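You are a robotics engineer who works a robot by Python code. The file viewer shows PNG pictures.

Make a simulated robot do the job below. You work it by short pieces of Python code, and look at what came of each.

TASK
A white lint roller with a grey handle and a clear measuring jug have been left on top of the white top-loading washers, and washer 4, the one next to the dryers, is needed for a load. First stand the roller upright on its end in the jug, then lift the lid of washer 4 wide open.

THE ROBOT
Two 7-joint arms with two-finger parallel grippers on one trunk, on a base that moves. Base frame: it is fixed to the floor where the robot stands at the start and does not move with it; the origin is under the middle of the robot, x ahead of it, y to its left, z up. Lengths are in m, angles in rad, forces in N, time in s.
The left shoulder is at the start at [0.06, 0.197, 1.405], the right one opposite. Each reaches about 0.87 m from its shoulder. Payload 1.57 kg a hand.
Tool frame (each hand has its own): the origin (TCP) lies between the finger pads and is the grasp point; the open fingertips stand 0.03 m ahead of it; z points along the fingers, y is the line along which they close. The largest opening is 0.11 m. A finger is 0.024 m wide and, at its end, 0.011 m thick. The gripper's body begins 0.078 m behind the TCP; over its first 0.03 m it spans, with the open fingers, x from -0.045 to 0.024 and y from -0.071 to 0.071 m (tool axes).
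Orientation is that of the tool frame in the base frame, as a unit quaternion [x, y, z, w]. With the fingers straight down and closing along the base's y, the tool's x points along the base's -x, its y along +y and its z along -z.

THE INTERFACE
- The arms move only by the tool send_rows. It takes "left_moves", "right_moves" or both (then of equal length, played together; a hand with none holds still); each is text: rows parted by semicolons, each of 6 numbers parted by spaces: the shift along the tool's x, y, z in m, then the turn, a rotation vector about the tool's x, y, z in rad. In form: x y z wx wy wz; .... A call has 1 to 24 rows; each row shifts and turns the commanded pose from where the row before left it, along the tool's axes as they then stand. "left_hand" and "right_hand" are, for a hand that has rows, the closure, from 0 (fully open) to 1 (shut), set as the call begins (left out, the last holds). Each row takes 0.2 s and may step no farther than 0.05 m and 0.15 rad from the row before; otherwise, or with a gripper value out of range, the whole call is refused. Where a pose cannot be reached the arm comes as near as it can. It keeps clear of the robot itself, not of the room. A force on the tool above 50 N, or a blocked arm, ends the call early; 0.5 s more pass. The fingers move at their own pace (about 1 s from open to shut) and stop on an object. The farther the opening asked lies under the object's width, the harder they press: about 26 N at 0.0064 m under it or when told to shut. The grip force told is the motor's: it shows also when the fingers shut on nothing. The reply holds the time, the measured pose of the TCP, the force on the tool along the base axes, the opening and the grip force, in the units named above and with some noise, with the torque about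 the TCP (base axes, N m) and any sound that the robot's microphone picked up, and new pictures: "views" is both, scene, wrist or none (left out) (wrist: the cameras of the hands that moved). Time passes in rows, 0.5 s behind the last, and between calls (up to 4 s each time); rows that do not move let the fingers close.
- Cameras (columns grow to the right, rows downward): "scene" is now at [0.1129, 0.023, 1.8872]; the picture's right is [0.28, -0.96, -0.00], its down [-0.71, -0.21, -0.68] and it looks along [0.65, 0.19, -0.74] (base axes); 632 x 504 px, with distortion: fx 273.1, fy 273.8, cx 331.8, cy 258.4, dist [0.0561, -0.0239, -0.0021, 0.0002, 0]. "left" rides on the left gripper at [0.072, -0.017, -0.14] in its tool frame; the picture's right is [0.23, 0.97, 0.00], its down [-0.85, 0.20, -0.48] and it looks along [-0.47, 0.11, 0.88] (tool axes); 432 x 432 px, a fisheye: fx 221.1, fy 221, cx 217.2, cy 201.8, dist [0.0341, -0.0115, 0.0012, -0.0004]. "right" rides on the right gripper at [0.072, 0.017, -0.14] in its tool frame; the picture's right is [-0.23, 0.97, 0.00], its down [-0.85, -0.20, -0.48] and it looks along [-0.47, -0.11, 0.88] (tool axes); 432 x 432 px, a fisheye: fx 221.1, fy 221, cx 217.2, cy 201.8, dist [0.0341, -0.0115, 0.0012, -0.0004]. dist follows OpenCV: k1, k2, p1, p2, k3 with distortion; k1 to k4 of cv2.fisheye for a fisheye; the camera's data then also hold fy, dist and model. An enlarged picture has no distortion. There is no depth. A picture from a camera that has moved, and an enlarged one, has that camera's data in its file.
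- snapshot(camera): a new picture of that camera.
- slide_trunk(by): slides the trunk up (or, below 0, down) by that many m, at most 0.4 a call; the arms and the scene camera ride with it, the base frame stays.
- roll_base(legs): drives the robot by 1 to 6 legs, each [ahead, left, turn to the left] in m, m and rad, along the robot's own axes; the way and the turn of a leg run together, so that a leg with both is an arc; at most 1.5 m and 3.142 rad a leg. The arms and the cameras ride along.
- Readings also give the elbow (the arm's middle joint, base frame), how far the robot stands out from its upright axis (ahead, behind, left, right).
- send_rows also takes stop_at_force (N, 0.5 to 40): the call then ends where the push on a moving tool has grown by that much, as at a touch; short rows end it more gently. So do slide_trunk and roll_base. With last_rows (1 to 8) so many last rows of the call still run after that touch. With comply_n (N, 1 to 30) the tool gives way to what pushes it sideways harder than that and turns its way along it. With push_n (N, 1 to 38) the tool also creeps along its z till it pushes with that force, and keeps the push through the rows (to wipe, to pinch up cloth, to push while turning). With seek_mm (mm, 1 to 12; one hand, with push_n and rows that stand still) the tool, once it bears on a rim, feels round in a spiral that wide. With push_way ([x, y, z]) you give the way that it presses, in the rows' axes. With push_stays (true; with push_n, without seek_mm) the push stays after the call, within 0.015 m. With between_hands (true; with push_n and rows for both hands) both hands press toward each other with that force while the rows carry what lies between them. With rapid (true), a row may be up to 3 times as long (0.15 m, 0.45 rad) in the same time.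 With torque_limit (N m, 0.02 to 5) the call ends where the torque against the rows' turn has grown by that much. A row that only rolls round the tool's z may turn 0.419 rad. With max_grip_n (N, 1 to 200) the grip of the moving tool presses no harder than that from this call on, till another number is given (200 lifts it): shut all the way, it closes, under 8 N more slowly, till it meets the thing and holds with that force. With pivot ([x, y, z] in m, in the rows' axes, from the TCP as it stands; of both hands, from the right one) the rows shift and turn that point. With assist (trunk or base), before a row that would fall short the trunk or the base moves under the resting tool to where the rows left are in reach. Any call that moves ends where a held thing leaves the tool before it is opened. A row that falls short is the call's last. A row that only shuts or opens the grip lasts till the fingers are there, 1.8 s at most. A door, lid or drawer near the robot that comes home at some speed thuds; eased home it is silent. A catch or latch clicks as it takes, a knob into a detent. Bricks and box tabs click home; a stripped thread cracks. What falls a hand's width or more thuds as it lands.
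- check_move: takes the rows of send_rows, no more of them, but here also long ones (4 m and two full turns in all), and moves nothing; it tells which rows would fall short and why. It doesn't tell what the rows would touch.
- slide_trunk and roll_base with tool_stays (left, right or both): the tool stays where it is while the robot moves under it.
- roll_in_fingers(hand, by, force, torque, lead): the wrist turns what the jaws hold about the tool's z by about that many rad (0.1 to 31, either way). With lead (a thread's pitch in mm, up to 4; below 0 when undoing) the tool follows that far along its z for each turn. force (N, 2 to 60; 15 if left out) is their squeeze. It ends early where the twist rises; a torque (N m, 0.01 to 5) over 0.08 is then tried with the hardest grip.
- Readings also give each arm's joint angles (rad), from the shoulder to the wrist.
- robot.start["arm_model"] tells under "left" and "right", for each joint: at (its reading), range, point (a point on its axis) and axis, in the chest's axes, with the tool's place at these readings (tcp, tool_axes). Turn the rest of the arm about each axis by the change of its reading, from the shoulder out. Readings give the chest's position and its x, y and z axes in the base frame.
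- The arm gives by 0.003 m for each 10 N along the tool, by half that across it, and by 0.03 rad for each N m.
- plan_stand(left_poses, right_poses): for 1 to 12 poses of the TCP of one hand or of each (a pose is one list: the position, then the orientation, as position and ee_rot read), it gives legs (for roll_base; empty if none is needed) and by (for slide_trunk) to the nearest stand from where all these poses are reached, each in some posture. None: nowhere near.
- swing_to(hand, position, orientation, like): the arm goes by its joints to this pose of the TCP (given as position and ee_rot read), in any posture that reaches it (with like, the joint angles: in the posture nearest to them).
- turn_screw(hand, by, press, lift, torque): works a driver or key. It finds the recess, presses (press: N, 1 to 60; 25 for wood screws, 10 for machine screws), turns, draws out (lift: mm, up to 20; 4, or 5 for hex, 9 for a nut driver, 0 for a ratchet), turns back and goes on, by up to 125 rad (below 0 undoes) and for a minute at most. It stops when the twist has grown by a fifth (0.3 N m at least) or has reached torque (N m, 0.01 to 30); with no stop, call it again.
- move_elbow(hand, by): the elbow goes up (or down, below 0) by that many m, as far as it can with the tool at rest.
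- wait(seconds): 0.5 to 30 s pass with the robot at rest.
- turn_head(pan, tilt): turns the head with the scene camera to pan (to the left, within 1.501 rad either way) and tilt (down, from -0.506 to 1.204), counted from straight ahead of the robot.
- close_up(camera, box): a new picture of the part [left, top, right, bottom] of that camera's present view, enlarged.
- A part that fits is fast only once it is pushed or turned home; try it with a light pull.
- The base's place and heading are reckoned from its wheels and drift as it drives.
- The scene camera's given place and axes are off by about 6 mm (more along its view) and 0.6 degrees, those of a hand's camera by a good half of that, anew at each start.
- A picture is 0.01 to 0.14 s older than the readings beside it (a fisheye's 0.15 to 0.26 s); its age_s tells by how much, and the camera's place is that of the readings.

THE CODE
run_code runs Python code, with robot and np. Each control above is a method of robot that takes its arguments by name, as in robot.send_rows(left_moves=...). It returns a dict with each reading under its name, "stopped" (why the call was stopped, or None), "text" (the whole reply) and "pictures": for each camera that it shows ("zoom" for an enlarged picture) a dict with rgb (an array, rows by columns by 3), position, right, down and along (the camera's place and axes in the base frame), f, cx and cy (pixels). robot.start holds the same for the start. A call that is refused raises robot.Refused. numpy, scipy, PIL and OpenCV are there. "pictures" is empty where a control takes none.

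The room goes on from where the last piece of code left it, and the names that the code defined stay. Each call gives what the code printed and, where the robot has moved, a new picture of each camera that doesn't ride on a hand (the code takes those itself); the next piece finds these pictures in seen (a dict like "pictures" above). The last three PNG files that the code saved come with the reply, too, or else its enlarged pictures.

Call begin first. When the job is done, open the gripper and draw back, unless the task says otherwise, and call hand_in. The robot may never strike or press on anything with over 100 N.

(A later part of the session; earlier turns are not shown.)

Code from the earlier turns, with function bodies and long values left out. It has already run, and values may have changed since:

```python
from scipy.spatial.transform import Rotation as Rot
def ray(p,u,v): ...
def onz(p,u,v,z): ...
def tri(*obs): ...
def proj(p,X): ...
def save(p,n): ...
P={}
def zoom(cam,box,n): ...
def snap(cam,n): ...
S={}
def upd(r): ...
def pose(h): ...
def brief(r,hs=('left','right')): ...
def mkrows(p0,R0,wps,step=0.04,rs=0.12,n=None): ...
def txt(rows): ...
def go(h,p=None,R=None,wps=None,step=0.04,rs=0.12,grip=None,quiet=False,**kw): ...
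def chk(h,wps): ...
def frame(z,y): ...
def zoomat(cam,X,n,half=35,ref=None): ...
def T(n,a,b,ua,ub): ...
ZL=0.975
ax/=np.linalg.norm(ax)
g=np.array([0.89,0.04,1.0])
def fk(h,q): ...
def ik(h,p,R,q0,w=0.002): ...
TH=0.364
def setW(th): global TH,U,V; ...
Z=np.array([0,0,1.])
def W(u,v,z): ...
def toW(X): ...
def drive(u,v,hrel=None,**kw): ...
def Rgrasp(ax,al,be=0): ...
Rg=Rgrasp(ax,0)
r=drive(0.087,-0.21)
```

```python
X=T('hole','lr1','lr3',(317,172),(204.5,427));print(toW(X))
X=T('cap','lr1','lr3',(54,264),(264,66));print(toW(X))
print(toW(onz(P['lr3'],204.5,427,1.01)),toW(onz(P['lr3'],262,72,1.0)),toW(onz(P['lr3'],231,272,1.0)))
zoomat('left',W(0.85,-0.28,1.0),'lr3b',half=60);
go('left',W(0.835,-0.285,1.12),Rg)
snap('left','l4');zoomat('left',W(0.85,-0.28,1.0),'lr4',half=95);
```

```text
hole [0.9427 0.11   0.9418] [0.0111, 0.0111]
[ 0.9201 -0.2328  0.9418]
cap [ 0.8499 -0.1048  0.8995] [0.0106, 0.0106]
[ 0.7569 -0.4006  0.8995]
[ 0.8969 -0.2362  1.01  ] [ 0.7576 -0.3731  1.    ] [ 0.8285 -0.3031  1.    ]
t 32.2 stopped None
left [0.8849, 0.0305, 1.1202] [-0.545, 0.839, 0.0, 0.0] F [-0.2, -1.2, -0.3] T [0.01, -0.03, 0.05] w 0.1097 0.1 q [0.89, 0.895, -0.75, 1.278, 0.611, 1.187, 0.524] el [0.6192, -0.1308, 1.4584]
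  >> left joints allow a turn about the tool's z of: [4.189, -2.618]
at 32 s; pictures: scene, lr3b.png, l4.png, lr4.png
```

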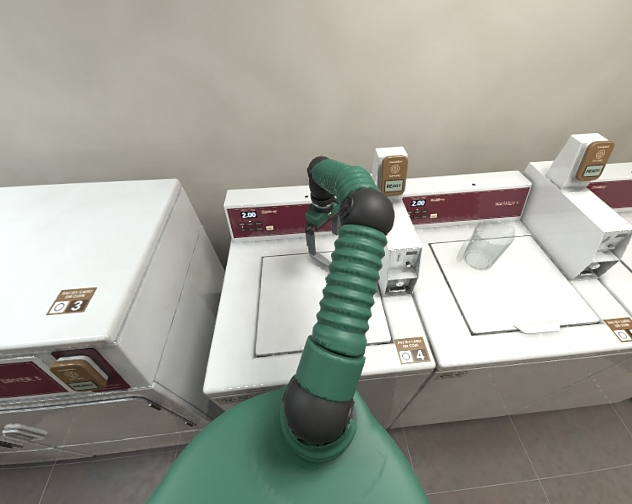

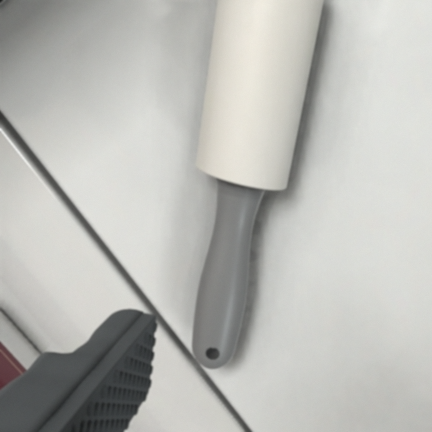

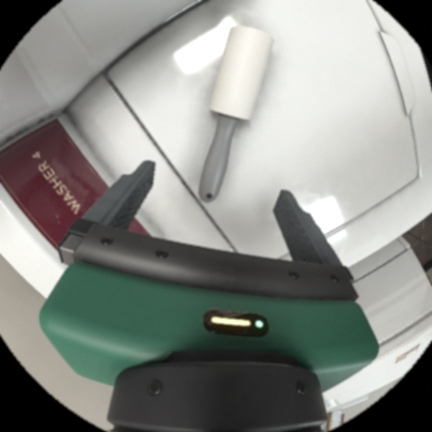

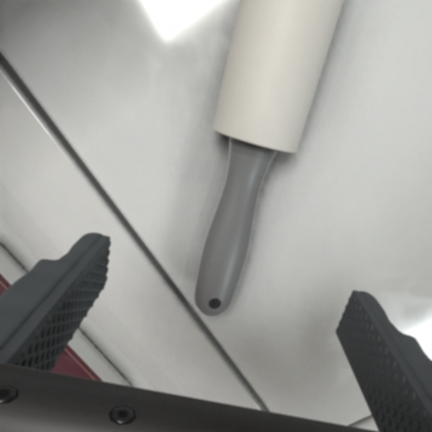

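```python
print(S['robot x, y, heading'],S['chest position'],S['chest axes'])
X=T('hole','lr3b','lr4',(213,353.5),(214.5,303.5));print(toW(X))
zoom('left',[170,10,310,150],'lr4b')
ya=Rg.apply([0,1,0]);print(toW(ya))
go('left',W(0.835,-0.285,1.12)+0.08*ya,Rg)
print(S['robot x, y, heading'],S['chest position'],S['chest axes'])
snap('left','l5');zoomat('left',W(0.835,-0.30,1.0),'lr5',half=110);
```

```text
[0.1591, -0.1701, -1.041] [0.1715, -0.1615, 1.2824] [[0.5058, -0.8626, -0.0022], [0.8626, 0.5058, -0.0095], [0.0093, 0.0029, 1.0]]
hole [0.9138 0.0917 1.0074] [0.0108, 0.0108]
[ 0.8866 -0.2396  1.0074]
[-0.7058  0.7085  0.    ]
t 33.3 stopped None
left [0.7978, 0.0594, 1.1252] [-0.54, 0.842, -0.001, 0.006] F [-0.3, 1.2, 0.6] T [0.05, 0.01, 0.01] w 0.1097 0.1 q [0.901, 0.745, -0.773, 1.59, 0.583, 1.042, 0.342] el [0.5894, -0.1241, 1.4956]
  >> left joints allow a turn about the tool's z of: [4.363, -2.967]
[0.1569, -0.1644, -1.041] [0.1518, -0.1702, 1.2818] [[0.5057, -0.8627, -0.0011], [0.8627, 0.5056, 0.0057], [-0.0044, -0.0039, 1.0]]
at 33 s; pictures: scene, lr4b.png, l5.png, lr5.png
```

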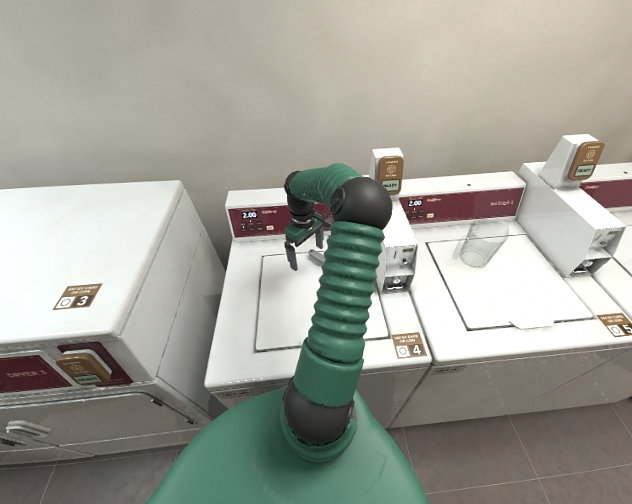

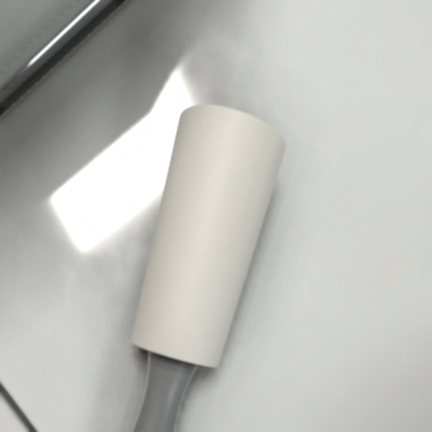

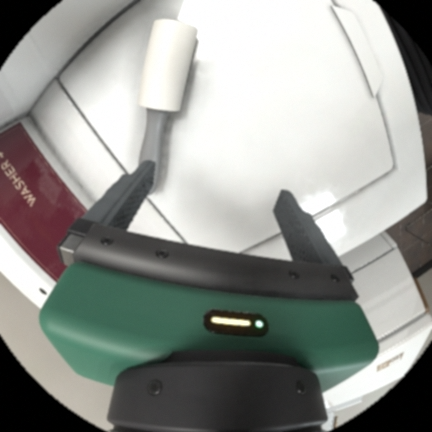

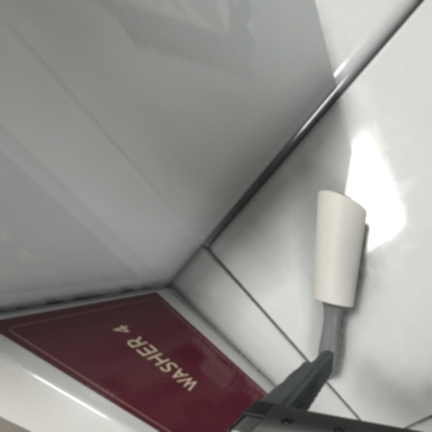

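```python
for i in range(10):
    r=upd(robot.wait(seconds=0.5));print(r['time'],r['chest position'],r['robot x, y, heading'],r['left_position'],r['chest axes'][2])
```

```text
33.8 [0.166, -0.1639, 1.2824] [0.1596, -0.167, -1.035] [0.8086, 0.0661, 1.1179] [0.0053, 0.0022, 1.0]
34.3 [0.1579, -0.1676, 1.2825] [0.165, -0.1669, -1.04] [0.8012, 0.0631, 1.1219] [-0.0009, -0.0014, 1.0]
34.8 [0.1604, -0.166, 1.2824] [0.1652, -0.1668, -1.04] [0.8054, 0.0629, 1.1203] [0.002, 0.0001, 1.0]
35.4 [0.1603, -0.1653, 1.2834] [0.1653, -0.1667, -1.04] [0.8057, 0.0632, 1.1201] [0.0014, -0.0001, 1.0]
35.9 [0.1591, -0.1662, 1.2831] [0.1651, -0.1668, -1.04] [0.805, 0.0626, 1.1207] [0.001, -0.0005, 1.0]
36.4 [0.1596, -0.1659, 1.283] [0.1652, -0.1668, -1.04] [0.8056, 0.0631, 1.1201] [0.0014, -0.0002, 1.0]
36.9 [0.1595, -0.1659, 1.283] [0.1652, -0.1668, -1.04] [0.8055, 0.063, 1.1202] [0.0013, -0.0003, 1.0]
37.4 [0.1595, -0.1659, 1.283] [0.1652, -0.1668, -1.04] [0.8055, 0.063, 1.1202] [0.0013, -0.0003, 1.0]
37.9 [0.1595, -0.1659, 1.283] [0.1652, -0.1668, -1.04] [0.8055, 0.063, 1.1202] [0.0013, -0.0003, 1.0]
38.4 [0.1595, -0.1659, 1.283] [0.1652, -0.1668, -1.04] [0.8055, 0.063, 1.1202] [0.0013, -0.0003, 1.0]
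at 38 s; pictures: scene
```

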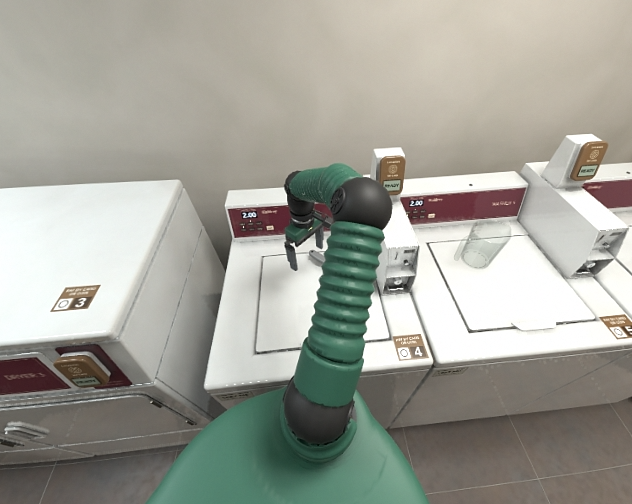

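```python
def mk_smooth(p0,R0,p1,R1,step,rs):
    p1=np.array(p1,float);rv=(R0.inv()*R1).as_rotvec()
    k=max(2,int(np.ceil(1.57*max(np.linalg.norm(p1-p0)/step,np.linalg.norm(rv)/rs))))
    ss=[(1-np.cos(np.pi*i/k))/2 for i in range(1,k+1)]
    return [(p0+(p1-p0)*s,R0*Rot.from_rotvec(rv*s)) for s in ss]
def settle(t=2.0): return upd(robot.wait(seconds=t))
def mv(h,p=None,R=None,step=0.025,rs=0.1,wait=2.0,grip=None,**kw):
    p0,R0=pose(h)
    w=mk_smooth(p0,R0,p0 if p is None else p,R0 if R is None else R,step,rs)
    r=go(h,wps=w,step=1,rs=1,grip=grip,quiet=True,**kw)
    st=r['stopped']
    if st or kw or not wait: brief(r,(h,))
    else:
        for l in r['text'].split('\n'):
            if not l.startswith(('time','left_','right_','trunk','robot x','stands','chest','head')): print('  >>',l)
    if wait: r2=settle(wait);brief(r2,(h,))
    print('W',toW(S[h+'_position']))
    return r
mv('left',W(0.835,-0.285,1.12)+0.05*ya,Rg)
zoomat('left',W(0.835,-0.30,1.0),'A',half=105);
mv('left',W(0.835,-0.285,1.12)-0.05*ya,Rg)
zoomat('left',W(0.835,-0.30,1.0),'B',half=105);
mv('left',W(0.80,-0.32,1.12),Rg)
zoomat('left',W(0.835,-0.30,1.0),'C',half=105);
```

```text
>> left joints allow a turn about the tool's z of: [4.363, -2.793]
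t 42.0 stopped None
left [0.8347, 0.0509, 1.1215] [-0.545, 0.839, 0.0, 0.002] F [0.3, 0.1, 0.1] T [0.03, 0.01, -0.01] w 0.1097 0.0 q [0.902, 0.81, -0.757, 1.461, 0.592, 1.103, 0.421] el [0.6015, -0.1272, 1.4811]
W [ 0.7981 -0.2496  1.1215]
  >> left joints allow a turn about the tool's z of: [4.014, -2.443]
t 46.3 stopped None
left [0.9273, 0.0104, 1.1185] [-0.542, 0.84, 0.001, -0.003] F [0.9, 0.2, 0.6] T [0.02, 0.0, 0.02] w 0.1097 0.1 q [0.974, 1.065, -0.7, 0.916, 0.616, 1.337, 0.66] el [0.6438, -0.1153, 1.4074]
W [ 0.8702 -0.3204  1.1185]
  >> left joints allow a turn about the tool's z of: [4.538, -2.618]
t 49.7 stopped None
left [0.8611, -0.0124, 1.1223] [-0.543, 0.84, -0.001, -0.001] F [0.4, 0.2, -0.1] T [0.01, 0.01, -0.04] w 0.1097 0.0 q [0.784, 0.84, -0.756, 1.41, 0.602, 1.129, 0.557] el [0.6037, -0.1598, 1.4712]
W [ 0.8003 -0.3182  1.1223]
at 50 s; pictures: scene, A.png, B.png, C.png
```

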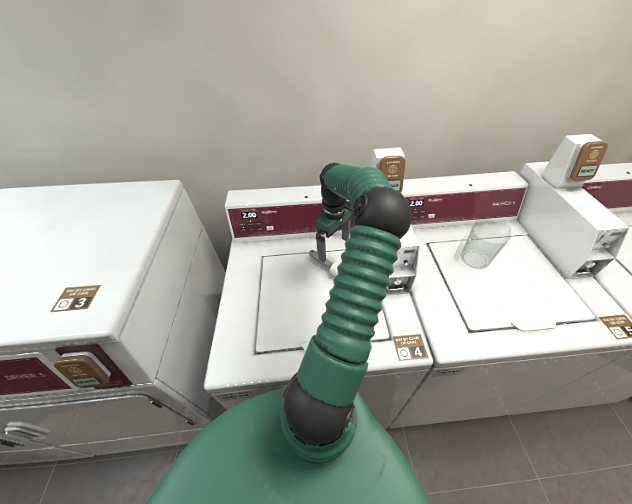

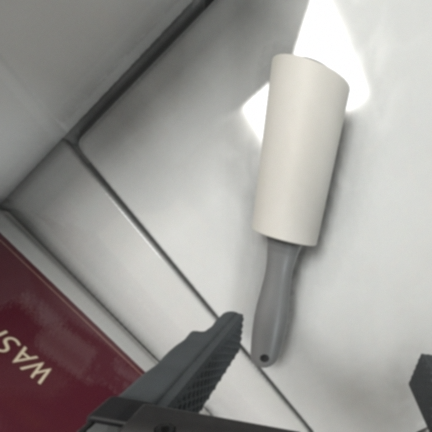

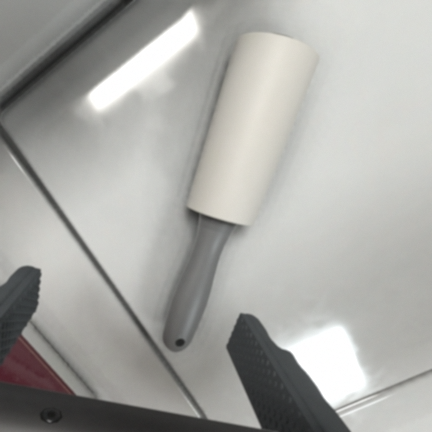

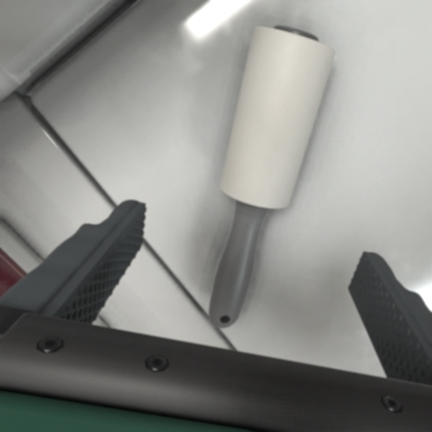

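```python
hole,e=tri((P['A'],264.5,357.5),(P['B'],180.5,342.5),(P['C'],225,320));print('hole',toW(hole),e)
X,e=tri((P['A'],72,142),(P['C'],21,94));print('lid corner',toW(X),e)
mid,e=tri((P['A'],285.5,238),(P['B'],218,215.5),(P['C'],255,198));print('roll start',toW(mid),e)
end,e=tri((P['A'],311,72),(P['B'],279,46),(P['C'],294,40));print('roll end',toW(end),e)
zc=mid[2]
for n,a,b in [('A',(254,231),(317,245)),('B',(187,206),(249,225)),('C',(220,189),(290,207)),('C',(255,27),(333,52))]:
    a=onz(P[n],*a,zc);b=onz(P[n],*b,zc);print(np.linalg.norm(a-b),toW((a+b)/2))
print('cap',toW(onz(P['C'],296,33,zc)),np.linalg.norm(onz(P['C'],274,27,zc)-onz(P['C'],319,40,zc)))
print('tip',toW(onz(P['C'],222,328,zc)))
print('handle w',np.linalg.norm(onz(P['C'],217,275,zc)-onz(P['C'],251,283,zc)),toW(onz(P['C'],234,279,zc)))
d=hole-end;d[2]=0;print(toW(d/np.linalg.norm(d)),np.linalg.norm(d))
```

```text
hole [ 0.8777 -0.2384  1.0083] [0.0004, 0.0003, 0.0006]
lid corner [ 0.9131 -0.4583  0.9601] [0.0005, 0.0005]
roll start [ 0.8034 -0.3113  0.9948] [0.0005, 0.0014, 0.0013]
roll end [ 0.7315 -0.382   1.0019] [0.0007, 0.0013, 0.0009]
0.051235489237298835 [ 0.8028 -0.3108  0.9948]
0.05007769949013544 [ 0.8029 -0.3125  0.9948]
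0.05347911164478928 [ 0.8038 -0.3099  0.9948]
0.050008459782325744 [ 0.7312 -0.3816  0.9948]
cap [ 0.7288 -0.3841  0.9948] 0.02844882242095722
tip [ 0.8917 -0.2247  0.9948]
handle w 0.028932900427059934 [ 0.855  -0.261   0.9948]
[0.7134 0.7007 0.    ] 0.2049118624987652
at 50 s; pictures: none, as the robot has not moved
```

```python
ax=W(0.7134,0.7007,0);cap=W(0.7288,-0.3841,0.998)
gp=cap+0.18*ax;print(toW(gp))
print('console base',toW(onz(P['A'],5,208,0.97)))
AL=10
Rg=Rgrasp(ax,AL);zt=Rg.apply([0,0,1])
G=gp-zt*0.012
print(toW(G))
chk('left',[(G-0.07*zt,Rg),(G,Rg)]);
mv('left',G-0.07*zt,Rg,grip=0.42)
snap('left','l6');zoomat('left',gp,'D',half=70)
print(proj(P['D'],gp),proj(P['D'],hole))
```

```text
[ 0.8572 -0.258   0.998 ]
console base [ 0.9951 -0.4546  0.97  ]
[ 0.8587 -0.2565  1.0098]
every row is in reach
  >> left joints allow a turn about the tool's z of: [3.665, -2.618]
t 53.5 stopped None
left [0.8973, 0.0762, 1.0767] [-0.537, 0.84, -0.045, -0.071] F [0.7, 0.2, -0.3] T [0.03, 0.03, -0.01] w 0.0645 0.0 q [1.21, 1.187, -0.63, 0.784, 0.688, 1.45, 0.506] el [0.6508, -0.0448, 1.3739]
W [ 0.8656 -0.2482  1.0767]
[[216.7018 230.571 ]] [[199.9232 308.5794]]
at 53 s; pictures: scene, l6.png, D.png
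```

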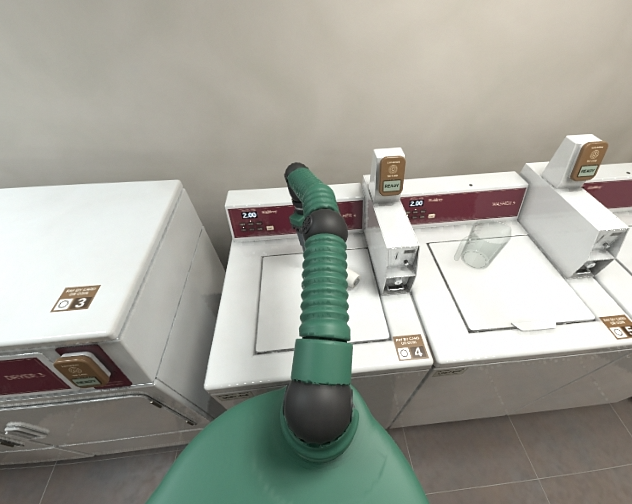

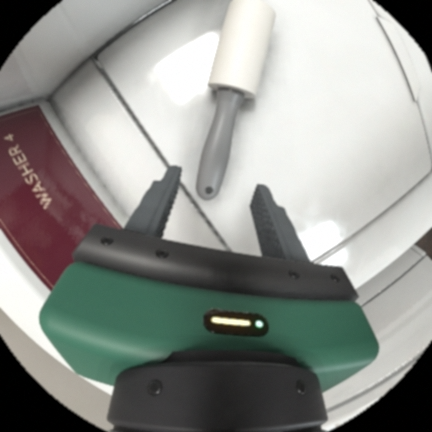

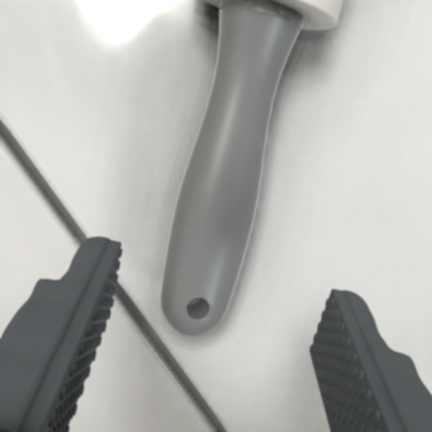

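```python
p0,R0=pose('left')
print(proj(P['D'],[p0+R0.apply([x,s*0.0322,0.03]) for s in(-1,1) for x in (0.008,-0.008)]))
r=mv('left',G,Rg,stop_at_force=4,step=0.01)
snap('left','l7');zoomat('left',gp,'E',half=70);
p0,R0=pose('left');print(R0.inv().apply(gp-p0))
```

```text
[[119.2598 234.2579]
 [111.317  283.1901]
 [328.5109 280.6478]
 [312.818  326.0433]]
t 56.8 stopped None
left [0.8952, 0.066, 1.0122] [-0.537, 0.839, -0.048, -0.074] F [0.2, 0.4, 0.2] T [0.02, -0.01, -0.02] w 0.0645 0.1 q [1.196, 1.267, -0.59, 0.845, 0.709, 1.318, 0.483] el [0.6572, -0.0504, 1.3487]
  >> left joints allow a turn about the tool's z of: [3.84, -2.618]
t 58.8 stopped None
left [0.8952, 0.0661, 1.0124] [-0.537, 0.839, -0.048, -0.074] F [-0.2, -1.0, -0.1] T [0.0, -0.02, -0.02] w 0.0645 0.0 q [1.194, 1.265, -0.59, 0.846, 0.709, 1.318, 0.482] el [0.6572, -0.0504, 1.3487]
W [ 0.8601 -0.2569  1.0124]
[0.0002 0.0013 0.0147]
at 59 s; pictures: scene, l7.png, E.png
```

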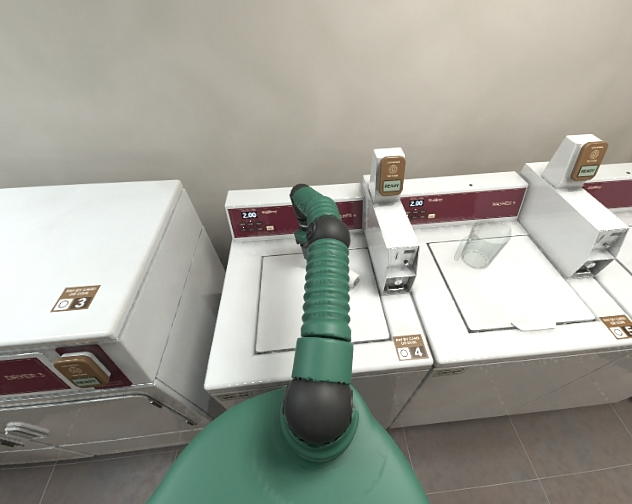

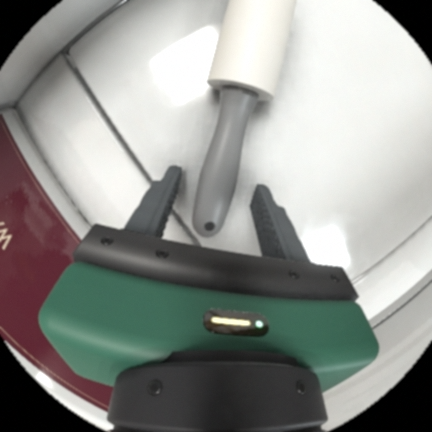

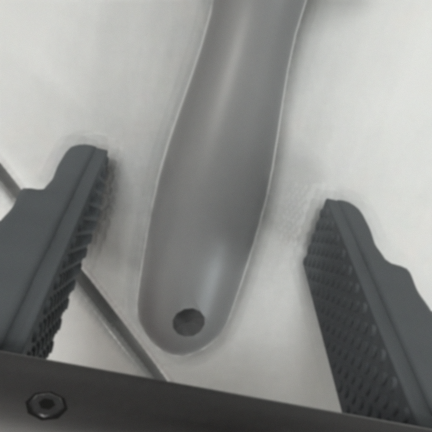

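```python
p0,R0=pose('left')
r=go('left',p0-0.016*Z,R0,step=0.001,stop_at_force=2.5)
p1,R1=pose('left');print('tip z',p1+R1.apply([-0.008,0,0.03]))
if r['stopped']:
    r=go('left',p1+0.003*Z,R1,step=0.002)
settle(1)
r=upd(robot.send_rows(left_moves='0 0 0 0 0 0',left_hand=1.0));brief(r,('left',))
settle(1);brief(settle(0.5),('left',))
snap('left','l8');zoomat('left',gp,'F',half=70);
```

```text
t 61.5 stopped stopped in row 11 (left hand): the force on the tool changed by as much as was asked; the commanded pose now lies on the row's line, as far along as the tool got
left [0.8957, 0.0674, 1.0045] [-0.537, 0.839, -0.048, -0.074] F [-0.8, -0.4, 0.2] T [0.03, 0.0, 0.0] w 0.0645 0.0 q [1.199, 1.281, -0.586, 0.836, 0.71, 1.311, 0.483] el [0.6605, -0.0504, 1.3442]
  >> left joints allow a turn about the tool's z of: [3.84, -2.618]
  >> stopped in row 11 (left hand): the force on the tool changed by as much as was asked; the commanded pose now lies on the row's line, as far along as the tool got
tip z [0.8968 0.0698 0.9736]
t 62.0 stopped None
left [0.8958, 0.0657, 1.0084] [-0.537, 0.839, -0.048, -0.074] F [-0.2, 0.1, 0.3] T [0.01, -0.01, -0.01] w 0.0645 0.1 q [1.199, 1.278, -0.586, 0.836, 0.709, 1.312, 0.485] el [0.6573, -0.0487, 1.3469]
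  >> left joints allow a turn about the tool's z of: [3.84, -2.618]
t 63.8 stopped None
left [0.8958, 0.0658, 1.0085] [-0.537, 0.839, -0.048, -0.074] F [-0.1, 0.2, -0.6] T [0.05, 0.02, -0.01] w 0.0294 26.1 q [1.199, 1.281, -0.586, 0.829, 0.707, 1.318, 0.489] el [0.6598, -0.0496, 1.3439]
  >> left joints allow a turn about the tool's z of: [3.84, -2.618]
t 65.3 stopped None
left [0.8958, 0.0658, 1.0085] [-0.537, 0.839, -0.048, -0.074] F [0.8, -0.3, -0.8] T [-0.03, 0.0, 0.0] w 0.0294 25.8 q [1.199, 1.279, -0.586, 0.829, 0.707, 1.318, 0.489] el [0.6598, -0.0496, 1.3439]
at 65 s; pictures: scene, l8.png, F.png
```

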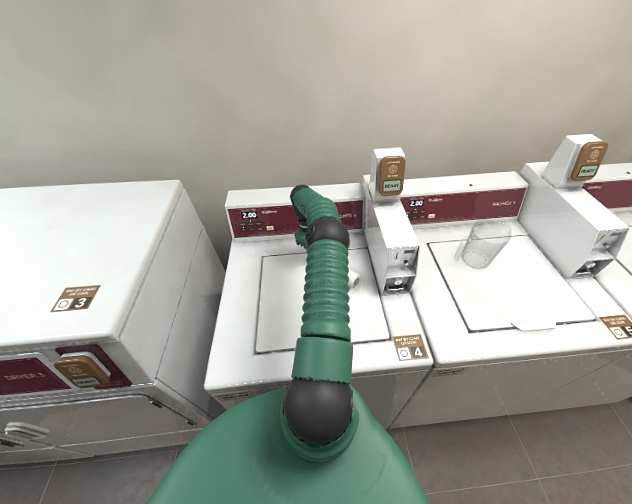

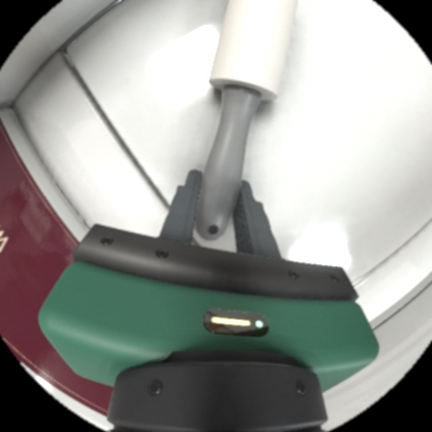

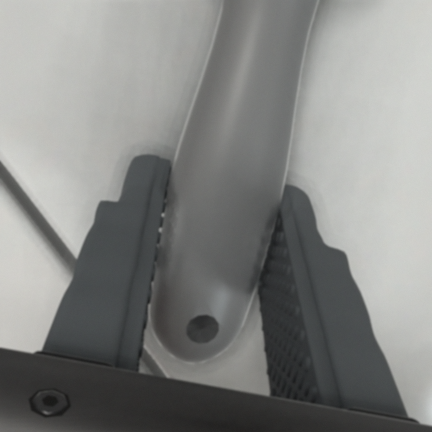

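```python
ZL=0.9736
pG,RG=pose('left')
zoom('left',[170,0,330,160],'G0')
mv('left',pG+0.08*Z-0.02*U,RG,step=0.012)
snap('left','l9');zoom('left',[170,0,330,160],'G1');
```

```text
>> left joints allow a turn about the tool's z of: [3.84, -2.618]
t 70.5 stopped None
left [0.8774, 0.0588, 1.0865] [-0.536, 0.84, -0.048, -0.076] F [0.3, 1.5, -1.1] T [0.13, -0.04, -0.01] w 0.0294 26.3 q [1.14, 1.065, -0.614, 1.018, 0.656, 1.368, 0.463] el [0.6406, -0.0716, 1.4114]
W [ 0.8408 -0.2574  1.0865]
at 71 s; pictures: scene, G0.png, l9.png, G1.png
```

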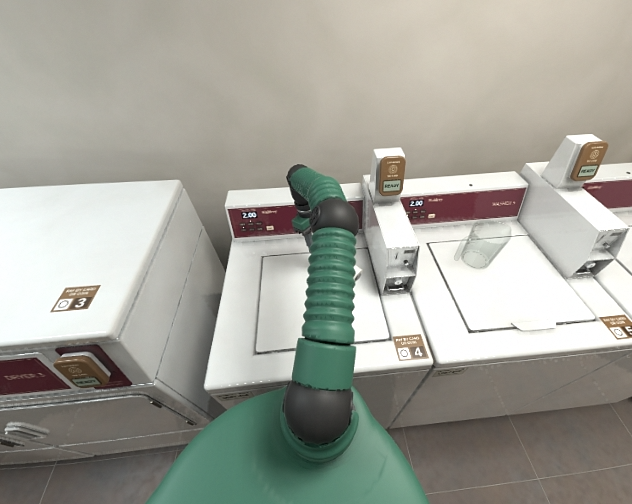

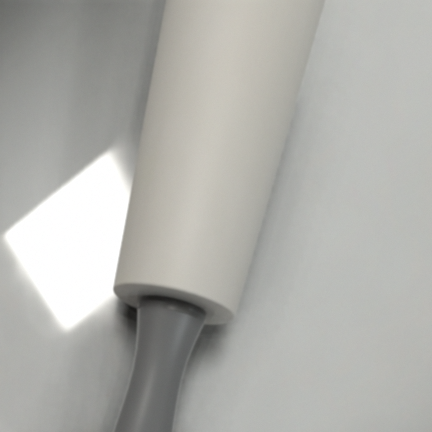

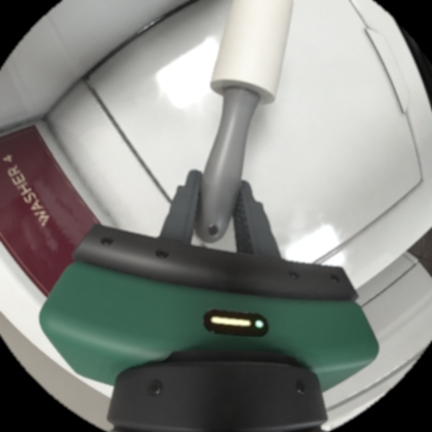

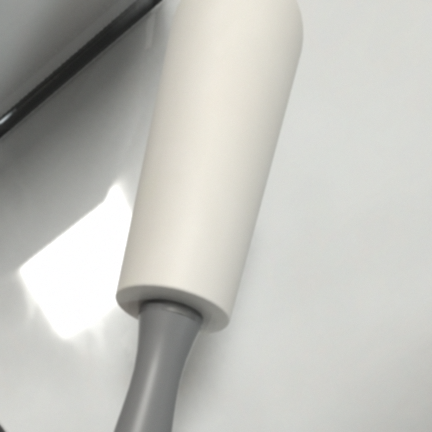

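```python
mv('left',W(0.74,-0.25,1.27),RG,step=0.02,wait=0.5)
def Rhang(head,al):
    d=np.cos(head)*U+np.sin(head)*V;a=np.radians(al)
    z=np.cos(a)*d-np.sin(a)*Z;x=-np.sin(a)*d-np.cos(a)*Z
    return frame(z,np.cross(z,x))
R1=Rhang(np.radians(0),25)
p0,R0=pose('left')
chk('left',mk_smooth(p0,R0,W(0.80,-0.25,1.30),R1,0.05,0.15))
q=np.array(S['left_joint angles']);Rc=Rot.from_matrix(np.array(S['chest axes']).T);pc=np.array(S['chest position'])
for p,R in mk_smooth(p0,R0,W(0.80,-0.25,1.30),R1,0.05,0.2):
    q,e=ik('left',Rc.inv().apply(p-pc),Rc.inv()*R,q);print(q.round(2),round(e,4))
snap('left','l9');
```

```text
>> left joints allow a turn about the tool's z of: [3.665, -2.967]
t 74.8 stopped None
left [0.7772, 0.0295, 1.269] [-0.54, 0.837, -0.048, -0.072] F [-0.3, 0.1, -1.3] T [0.11, -0.09, 0.02] w 0.0294 25.9 q [0.922, 0.536, -0.789, 1.382, 0.461, 1.529, 0.466] el [0.5418, -0.1131, 1.5384]
W [ 0.7368 -0.2491  1.269 ]
every row is in reach
[ 0.9   0.52 -0.79  1.41  0.45  1.49  0.46] 0.0
[ 0.86  0.48 -0.8   1.45  0.42  1.42  0.45] 0.0
[ 0.8   0.42 -0.81  1.53  0.37  1.29  0.43] 0.0
[ 0.71  0.33 -0.83  1.64  0.29  1.11  0.41] 0.0
[ 0.62  0.23 -0.84  1.77  0.17  0.9   0.42] 0.0
[ 0.54  0.12 -0.85  1.9   0.01  0.66  0.47] 0.0
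[ 0.48  0.04 -0.85  2.03 -0.23  0.44  0.58] 0.0
[ 0.49 -0.01 -0.82  2.15 -0.64  0.23  0.89] 0.0001
[ 0.45 -0.02 -0.87  2.23 -1.76  0.13  1.91] 0.0004
[ 0.39 -0.01 -0.95  2.29 -2.71  0.21  2.8 ] 0.0003
[-0.3  -0.12 -1.6   2.33 -2.68  0.35  2.66] 0.0002
[-0.33 -0.15 -1.63  2.34 -2.71  0.39  2.64] 0.0
at 75 s; pictures: scene, l9.png
```

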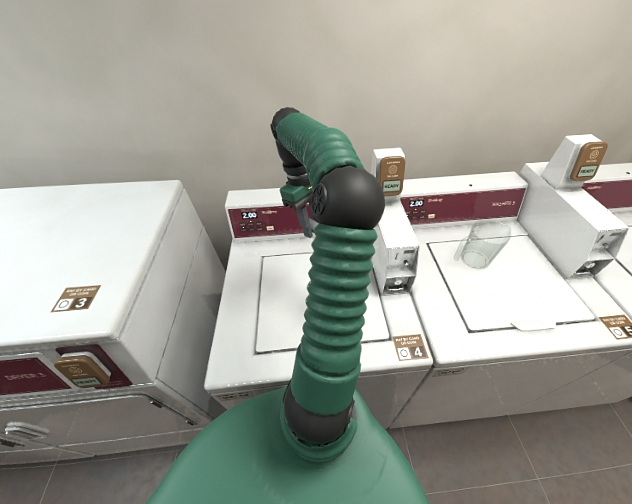

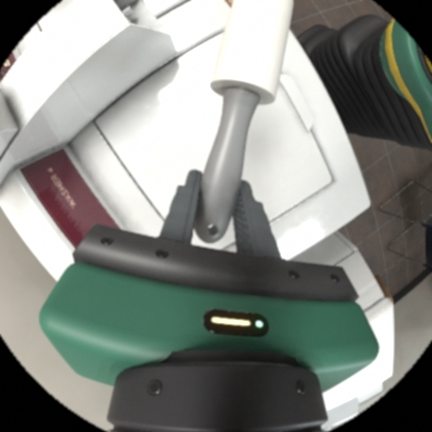

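```python
print([toW(onz(P['r'],*uv,0.03)) for uv in [(38,75),(72,52)]])
mv('left',W(0.72,-0.27,1.33),RG,step=0.02,wait=0.5)
r=drive(-0.08,-0.22)
r=upd(robot.turn_head(pan=0.0,tilt=0.9));save(r['pictures']['scene'],'a')
snap('right','r');
```

```text
[array([-1.7778, -0.0592,  0.03  ]), array([-1.4136,  0.0106,  0.03  ])]
  >> left joints allow a turn about the tool's z of: [3.665, -2.793]
t 76.9 stopped None
left [0.7691, 0.0038, 1.3311] [-0.536, 0.84, -0.049, -0.075] F [0.5, 0.2, -1.3] T [0.11, -0.08, 0.01] w 0.0294 26.1 q [0.873, 0.459, -0.798, 1.285, 0.419, 1.679, 0.55] el [0.5223, -0.1195, 1.5554]
W [ 0.7201 -0.2703  1.3311]
base W [-0.087 -0.22 ] hrel -1.404 None
at 81 s; pictures: scene, a.png, r.png
```

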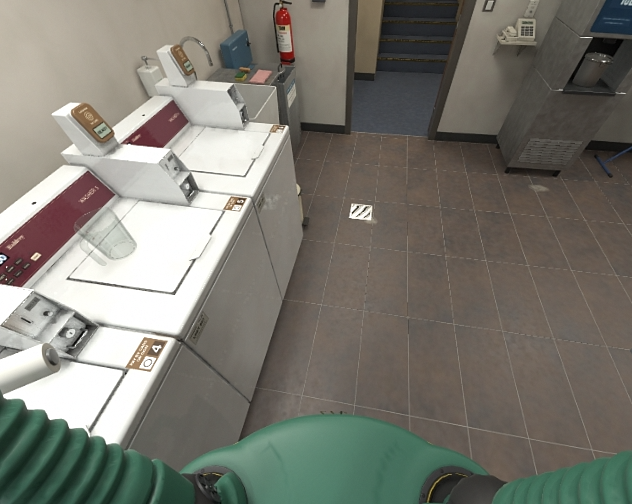

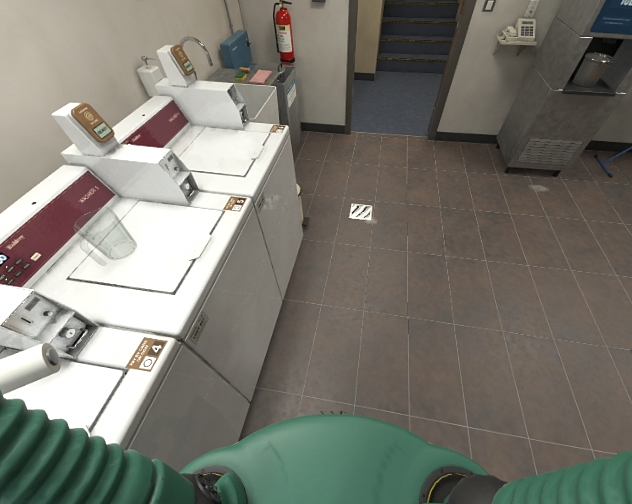

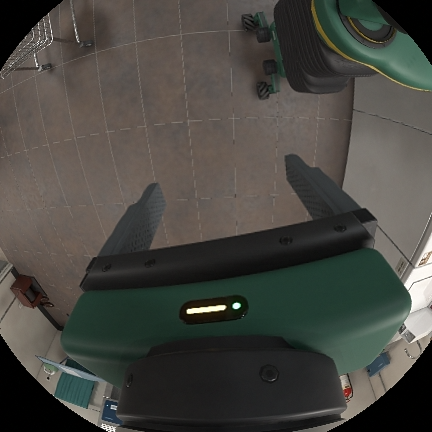

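```python
r=drive(-0.087,-0.86,0.0);brief(r)
settle(2)
r=upd(robot.turn_head(pan=0.0,tilt=0.85))
snap('left','l');snap('scene','s5');
```

```text
base W [-0.0812 -0.8532] hrel 0.02200000000000002 None
t 87.8 stopped None
left [0.1475, -0.2014, 1.3336] [0.955, -0.284, 0.086, 0.025] F [-0.3, -0.3, -1.1] T [0.09, 0.1, -0.01] w 0.0294 25.5 q [0.873, 0.457, -0.799, 1.283, 0.419, 1.682, 0.55] el [0.2342, -0.464, 1.5547]
right [0.6451, -1.1935, 1.3849] [-0.195, 0.981, 0.0, 0.001] F [-0.4, -0.5, 0.7] T [0.01, -0.01, -0.01] w 0.1102 0.0 q [0.068, 0.042, -0.984, 1.553, 0.037, 1.566, -1.054] el [0.3982, -1.0053, 1.5948]
at 91 s; pictures: scene, l.png, s5.png
```

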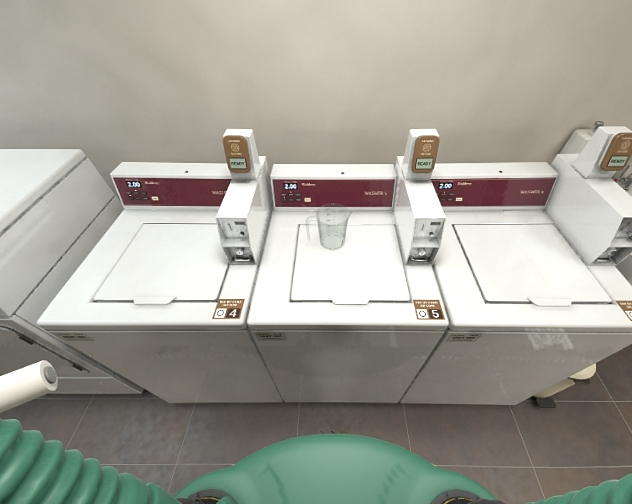

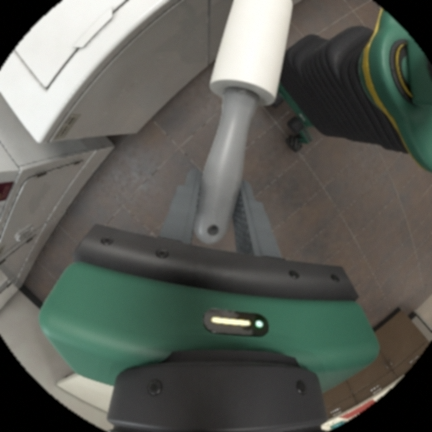

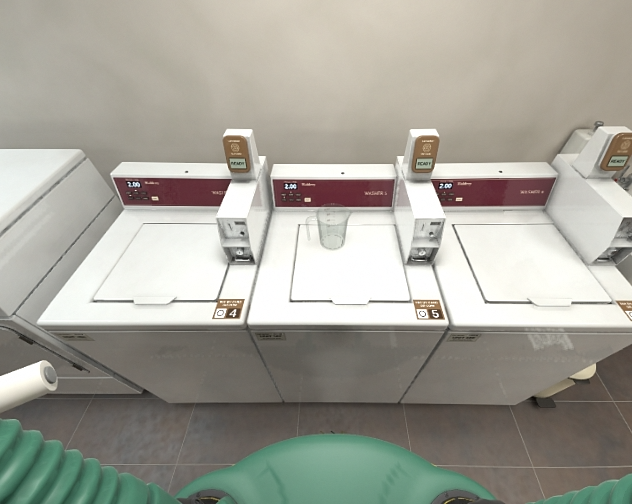

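```python
s=P['s5']
for n,uv in dict(l4FL=(91,302),l5FL=(290,302),l5FR=(411,303),l6FL=(485,303),l6FR=(612,304),l5BL=(298,225),e1=(100,328),e2=(350,328),e3=(560,330),jug=(332,242)).items(): print(n,toW(onz(s,*uv,ZL)))
def sim(h,wps,q=None,p0=None,R0=None,every=2):
    if q is None:q=np.array(S[h+'_joint angles'])
    if p0 is None:p0,R0=pose(h)
    Rc=Rot.from_matrix(np.array(S['chest axes']).T);pc=np.array(S['chest position'])
    for p1,R1 in wps:
        L=mk_smooth(p0,R0,p1,R1,0.06,0.2)
        for i,(p,R) in enumerate(L):
            q,e=ik(h,Rc.inv().apply(p-pc),Rc.inv()*R,q)
            if i%every==0 or i==len(L)-1:print(q.round(2),round(e,4),'elbow',toW(Rc.apply(fk(h,q)[2][3])+pc).round(2))
        print('--');p0,R0=p1,R1
    return q
print(toW(S['left_position']),toW(pose('left')[1].apply([1,0,0])))
wa=(W(0.30,-0.50,1.33),Rhang(np.radians(20),80))
wb=(W(0.42,-0.66,1.33),Rhang(np.radians(-45),80))
wc=(W(0.56,-0.84,1.36),Rhang(np.radians(-45),22))
sim('left',[wa,wb,wc]);
```

```text
l4FL [ 0.5124 -0.05    0.9736]
l5FL [ 0.5245 -0.7011  0.9736]
l5FR [ 0.5303 -1.1074  0.9736]
l6FL [ 0.5371 -1.3507  0.9736]
l6FR [ 0.5438 -1.7562  0.9736]
l5BL [ 0.9086 -0.6884  0.9736]
e1 [ 0.4211 -0.1316  0.9736]
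e2 [ 0.4342 -0.9012  0.9736]
e3 [ 0.4465 -1.5424  0.9736]
jug [ 0.8103 -0.8365  0.9736]
[ 0.0677 -0.2402  1.3337] [ 0.5786 -0.7959  0.1783]
[ 0.85  0.45 -0.79  1.3   0.41  1.67  0.55] 0.0 elbow [ 0.05 -0.52  1.55]
[ 0.76  0.36 -0.77  1.4   0.34  1.6   0.48] 0.0 elbow [ 0.05 -0.55  1.57]
[ 0.61  0.2  -0.7   1.56  0.23  1.49  0.39] 0.0 elbow [ 0.03 -0.59  1.58]
[ 0.47  0.04 -0.58  1.71  0.12  1.39  0.29] 0.0 elbow [ 0.   -0.62  1.59]
[ 0.34 -0.05 -0.45  1.81  0.05  1.31  0.17] 0.0 elbow [-0.02 -0.64  1.6 ]
[ 0.24 -0.09 -0.35  1.85  0.01  1.24  0.04] 0.0 elbow [-0.03 -0.64  1.6 ]
[ 0.17 -0.09 -0.28  1.86 -0.    1.2  -0.05] 0.0 elbow [-0.02 -0.64  1.6 ]
[ 0.15 -0.08 -0.26  1.85 -0.01  1.19 -0.09] 0.0 elbow [-0.02 -0.65  1.6 ]
--
[ 0.14 -0.08 -0.26  1.85 -0.    1.19 -0.11] 0.0 elbow [-0.02 -0.65  1.6 ]
[ 0.1  -0.03 -0.22  1.81  0.04  1.2  -0.29] 0.0 elbow [-0.   -0.65  1.6 ]
[ 0.04  0.07 -0.15  1.7   0.1   1.23 -0.56] 0.0 elbow [ 0.03 -0.65  1.59]
[ 0.01  0.18 -0.08  1.55  0.14  1.28 -0.79] 0.0 elbow [ 0.06 -0.65  1.58]
[-0.    0.24 -0.05  1.48  0.15  1.31 -0.88] 0.0 elbow [ 0.08 -0.65  1.58]
--
[ 0.    0.23 -0.05  1.49  0.18  1.29 -0.89] 0.0 elbow [ 0.08 -0.65  1.58]
[ 0.03  0.22 -0.    1.56  0.41  1.07 -0.98] 0.0 elbow [ 0.07 -0.65  1.58]
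[ 0.08  0.25  0.12  1.67  0.88  0.74 -1.31] 0.0 elbow [ 0.08 -0.65  1.58]
[ 0.14  0.34  0.26  1.71  1.4   0.59 -1.79] 0.0 elbow [ 0.11 -0.64  1.57]
[ 0.15  0.36  0.28  1.71  1.49  0.58 -1.88] 0.0 elbow [ 0.11 -0.64  1.56]
--
at 91 s; pictures: none, as the robot has not moved
```

```python
mv('left',*wa,step=0.035,rs=0.12,wait=0.5)
mv('left',*wb,step=0.035,rs=0.12,wait=0.5)
mv('left',*wc,step=0.03,rs=0.1,wait=2.5)
snap('left','l');zoomat('scene',W(0.56,-0.84,1.28),'H',half=85);
```

```text
>> left joints allow a turn about the tool's z of: [2.967, -3.142]
t 97.7 stopped None
left [0.4582, -0.3611, 1.3282] [-0.348, 0.933, 0.033, 0.084] F [0.5, -1.2, -1.6] T [0.06, -0.12, -0.02] w 0.0294 26.7 q [0.147, -0.098, -0.274, 1.871, -0.012, 1.187, -0.093] el [0.2072, -0.6165, 1.5982]
W [ 0.2996 -0.5006  1.3282]
  >> left joints allow a turn about the tool's z of: [2.094, -4.014]
t 101.6 stopped None
left [0.626, -0.4683, 1.3309] [0.206, 0.975, -0.023, 0.085] F [0.1, 1.1, -1.4] T [-0.05, -0.11, -0.01] w 0.0294 25.8 q [-0.016, 0.222, -0.08, 1.487, 0.162, 1.326, -0.897] el [0.3047, -0.5826, 1.5819]
W [ 0.4183 -0.6605  1.3309]
  >> left joints allow a turn about the tool's z of: [1.047, -4.887]
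t 108.2 stopped None
left [0.8198, -0.5865, 1.3607] [0.175, 0.811, -0.117, 0.546] F [0.3, 0.7, -1.5] T [0.01, 0.01, 0.0] w 0.0294 26.3 q [0.141, 0.335, 0.264, 1.731, 1.487, 0.602, -1.873] el [0.3328, -0.564, 1.5671]
W [ 0.5573 -0.8399  1.3607]
at 108 s; pictures: scene, l.png, H.png
```

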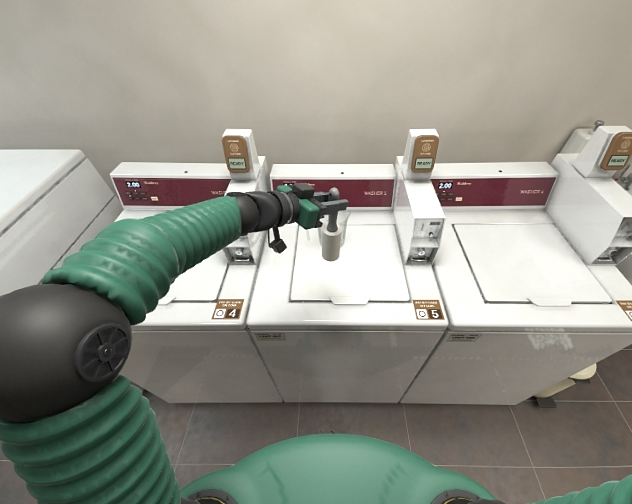

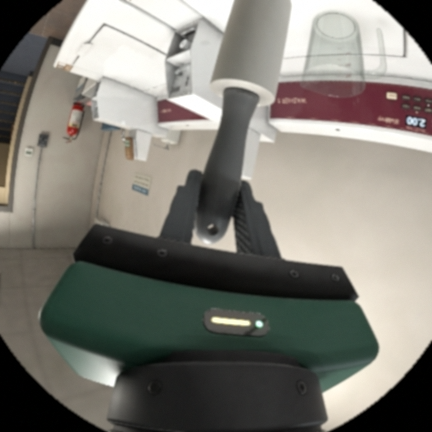

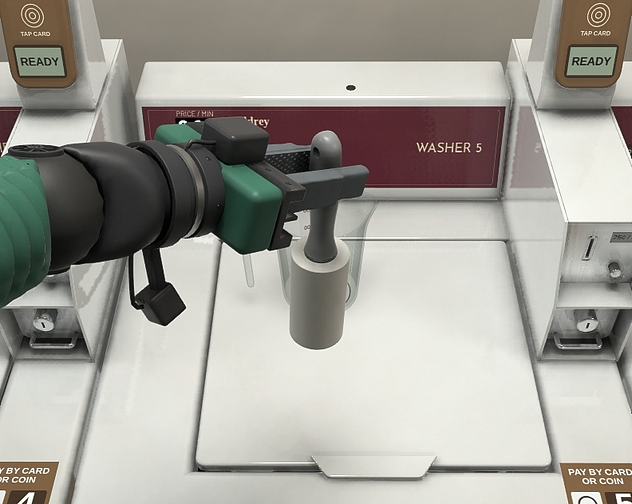

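```python
mv('left',W(0.50,-0.70,1.37),wc[1],wait=0.5)
r=drive(0.055,-0.855);settle(2);brief(settle(0.5))
print(toW(S['left_position']),toW(S['right_position']))
zoomat('scene',W(0.81,-0.84,1.04),'J1',half=42)
ra=(W(0.46,-1.15,1.33),Rhang(np.radians(45),75))
rb=(W(0.58,-1.07,1.20),Rhang(np.radians(45),12))
sim('right',[ra,rb]);
```

```text
>> left joints allow a turn about the tool's z of: [1.047, -4.887]
t 111.7 stopped None
left [0.7189, -0.475, 1.3703] [0.176, 0.81, -0.115, 0.548] F [-0.6, 0.0, -1.6] T [-0.01, 0.03, -0.01] w 0.0294 26.0 q [0.401, 0.204, 0.126, 1.876, 1.41, 0.965, -1.948] el [0.2787, -0.5587, 1.5819]
W [ 0.5027 -0.6998  1.3703]
base W [ 0.0546 -0.8604] hrel 0.02100000000000002 None
t 116.2 stopped None
left [0.8453, -0.4274, 1.3695] [0.176, 0.81, -0.115, 0.548] F [-0.1, 0.6, -1.1] T [0.0, 0.01, 0.01] w 0.0294 26.1 q [0.401, 0.204, 0.126, 1.876, 1.41, 0.965, -1.948] el [0.4101, -0.5114, 1.5815]
right [0.7725, -1.1509, 1.3829] [-0.195, 0.981, 0.001, 0.002] F [-0.2, -0.2, -0.3] T [-0.04, 0.01, 0.01] w 0.1102 0.1 q [0.068, 0.04, -0.984, 1.555, 0.037, 1.564, -1.056] el [0.5272, -0.9623, 1.5938]
[ 0.6378 -0.7003  1.3695] [ 0.3121 -1.3505  1.3829]
[ 0.04  0.02 -0.96  1.59  0.03  1.54 -1.05] 0.0 elbow [ 0.14 -1.08  1.6 ]
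[-0.07 -0.11 -0.82  1.73  0.03  1.45 -1.04] 0.0 elbow [ 0.11 -1.08  1.6 ]
[-0.2  -0.11 -0.71  1.83  0.13  1.32 -1.16] 0.0 elbow [ 0.12 -1.08  1.6 ]
[-0.25 -0.07 -0.68  1.84  0.21  1.26 -1.24] 0.0 elbow [ 0.13 -1.07  1.6 ]
--
[-0.25 -0.07 -0.69  1.86  0.24  1.23 -1.27] 0.0 elbow [ 0.13 -1.07  1.6 ]
[-0.22 -0.03 -0.75  2.    0.57  1.08 -1.55] 0.0 elbow [ 0.14 -1.07  1.6 ]
[-0.07  0.19 -0.73  2.17  1.23  1.12 -2.17] 0.0 elbow [ 0.21 -1.07  1.58]
[ 0.1   0.5  -0.57  2.21  1.7   1.42 -2.6 ] 0.0 elbow [ 0.29 -1.09  1.54]
[ 0.15  0.64 -0.49  2.19  1.83  1.54 -2.71] 0.0 elbow [ 0.33 -1.1   1.52]
--
at 116 s; pictures: scene, J1.png
```

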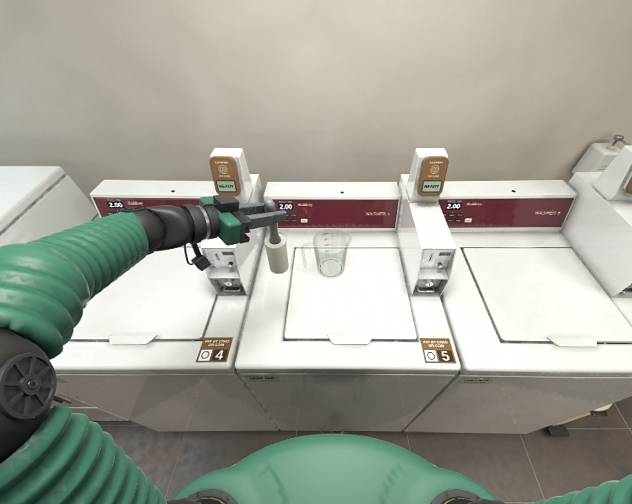

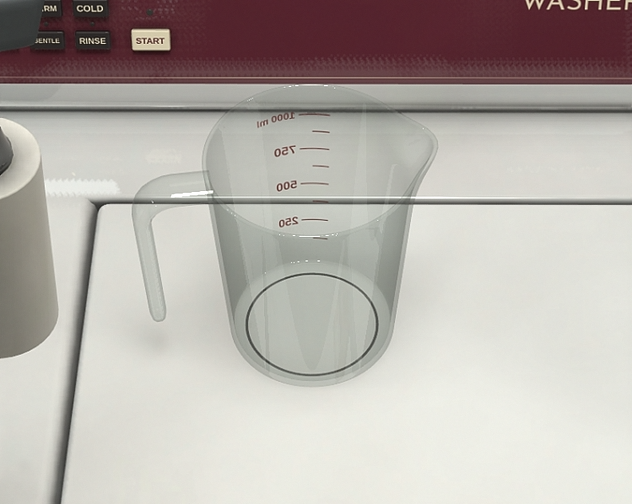

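```python
mv('right',*ra,step=0.035,rs=0.12,wait=0.5)
mv('right',*rb,step=0.03,rs=0.1,wait=2.5)
snap('right','r');zoomat('right',W(0.81,-0.84,1.05),'J2',half=65);zoomat('scene',W(0.81,-0.84,1.04),'J1',half=42);
```

```text
>> right joints allow a turn about the tool's z of: [4.189, -1.745]
t 120.2 stopped None
right [0.8403, -0.9082, 1.3325] [-0.538, 0.833, 0.071, 0.108] F [-0.3, 0.2, -0.1] T [-0.04, 0.01, 0.02] w 0.1102 0.0 q [-0.237, -0.079, -0.66, 1.836, 0.201, 1.274, -1.232] el [0.5028, -0.9587, 1.5999]
W [ 0.4619 -1.1479  1.3325]
  >> right joints allow a turn about the tool's z of: [5.76, -0.349]
t 126.5 stopped None
right [0.9209, -0.7949, 1.1999] [-0.423, 0.653, 0.343, 0.527] F [-0.3, 0.4, -0.4] T [0.0, -0.02, 0.02] w 0.1102 0.1 q [0.115, 0.649, -0.546, 2.199, 1.827, 1.581, -2.707] el [0.6953, -0.9071, 1.514]
W [ 0.5776 -1.0707  1.1999]
at 126 s; pictures: scene, r.png, J2.png, J1.png
```

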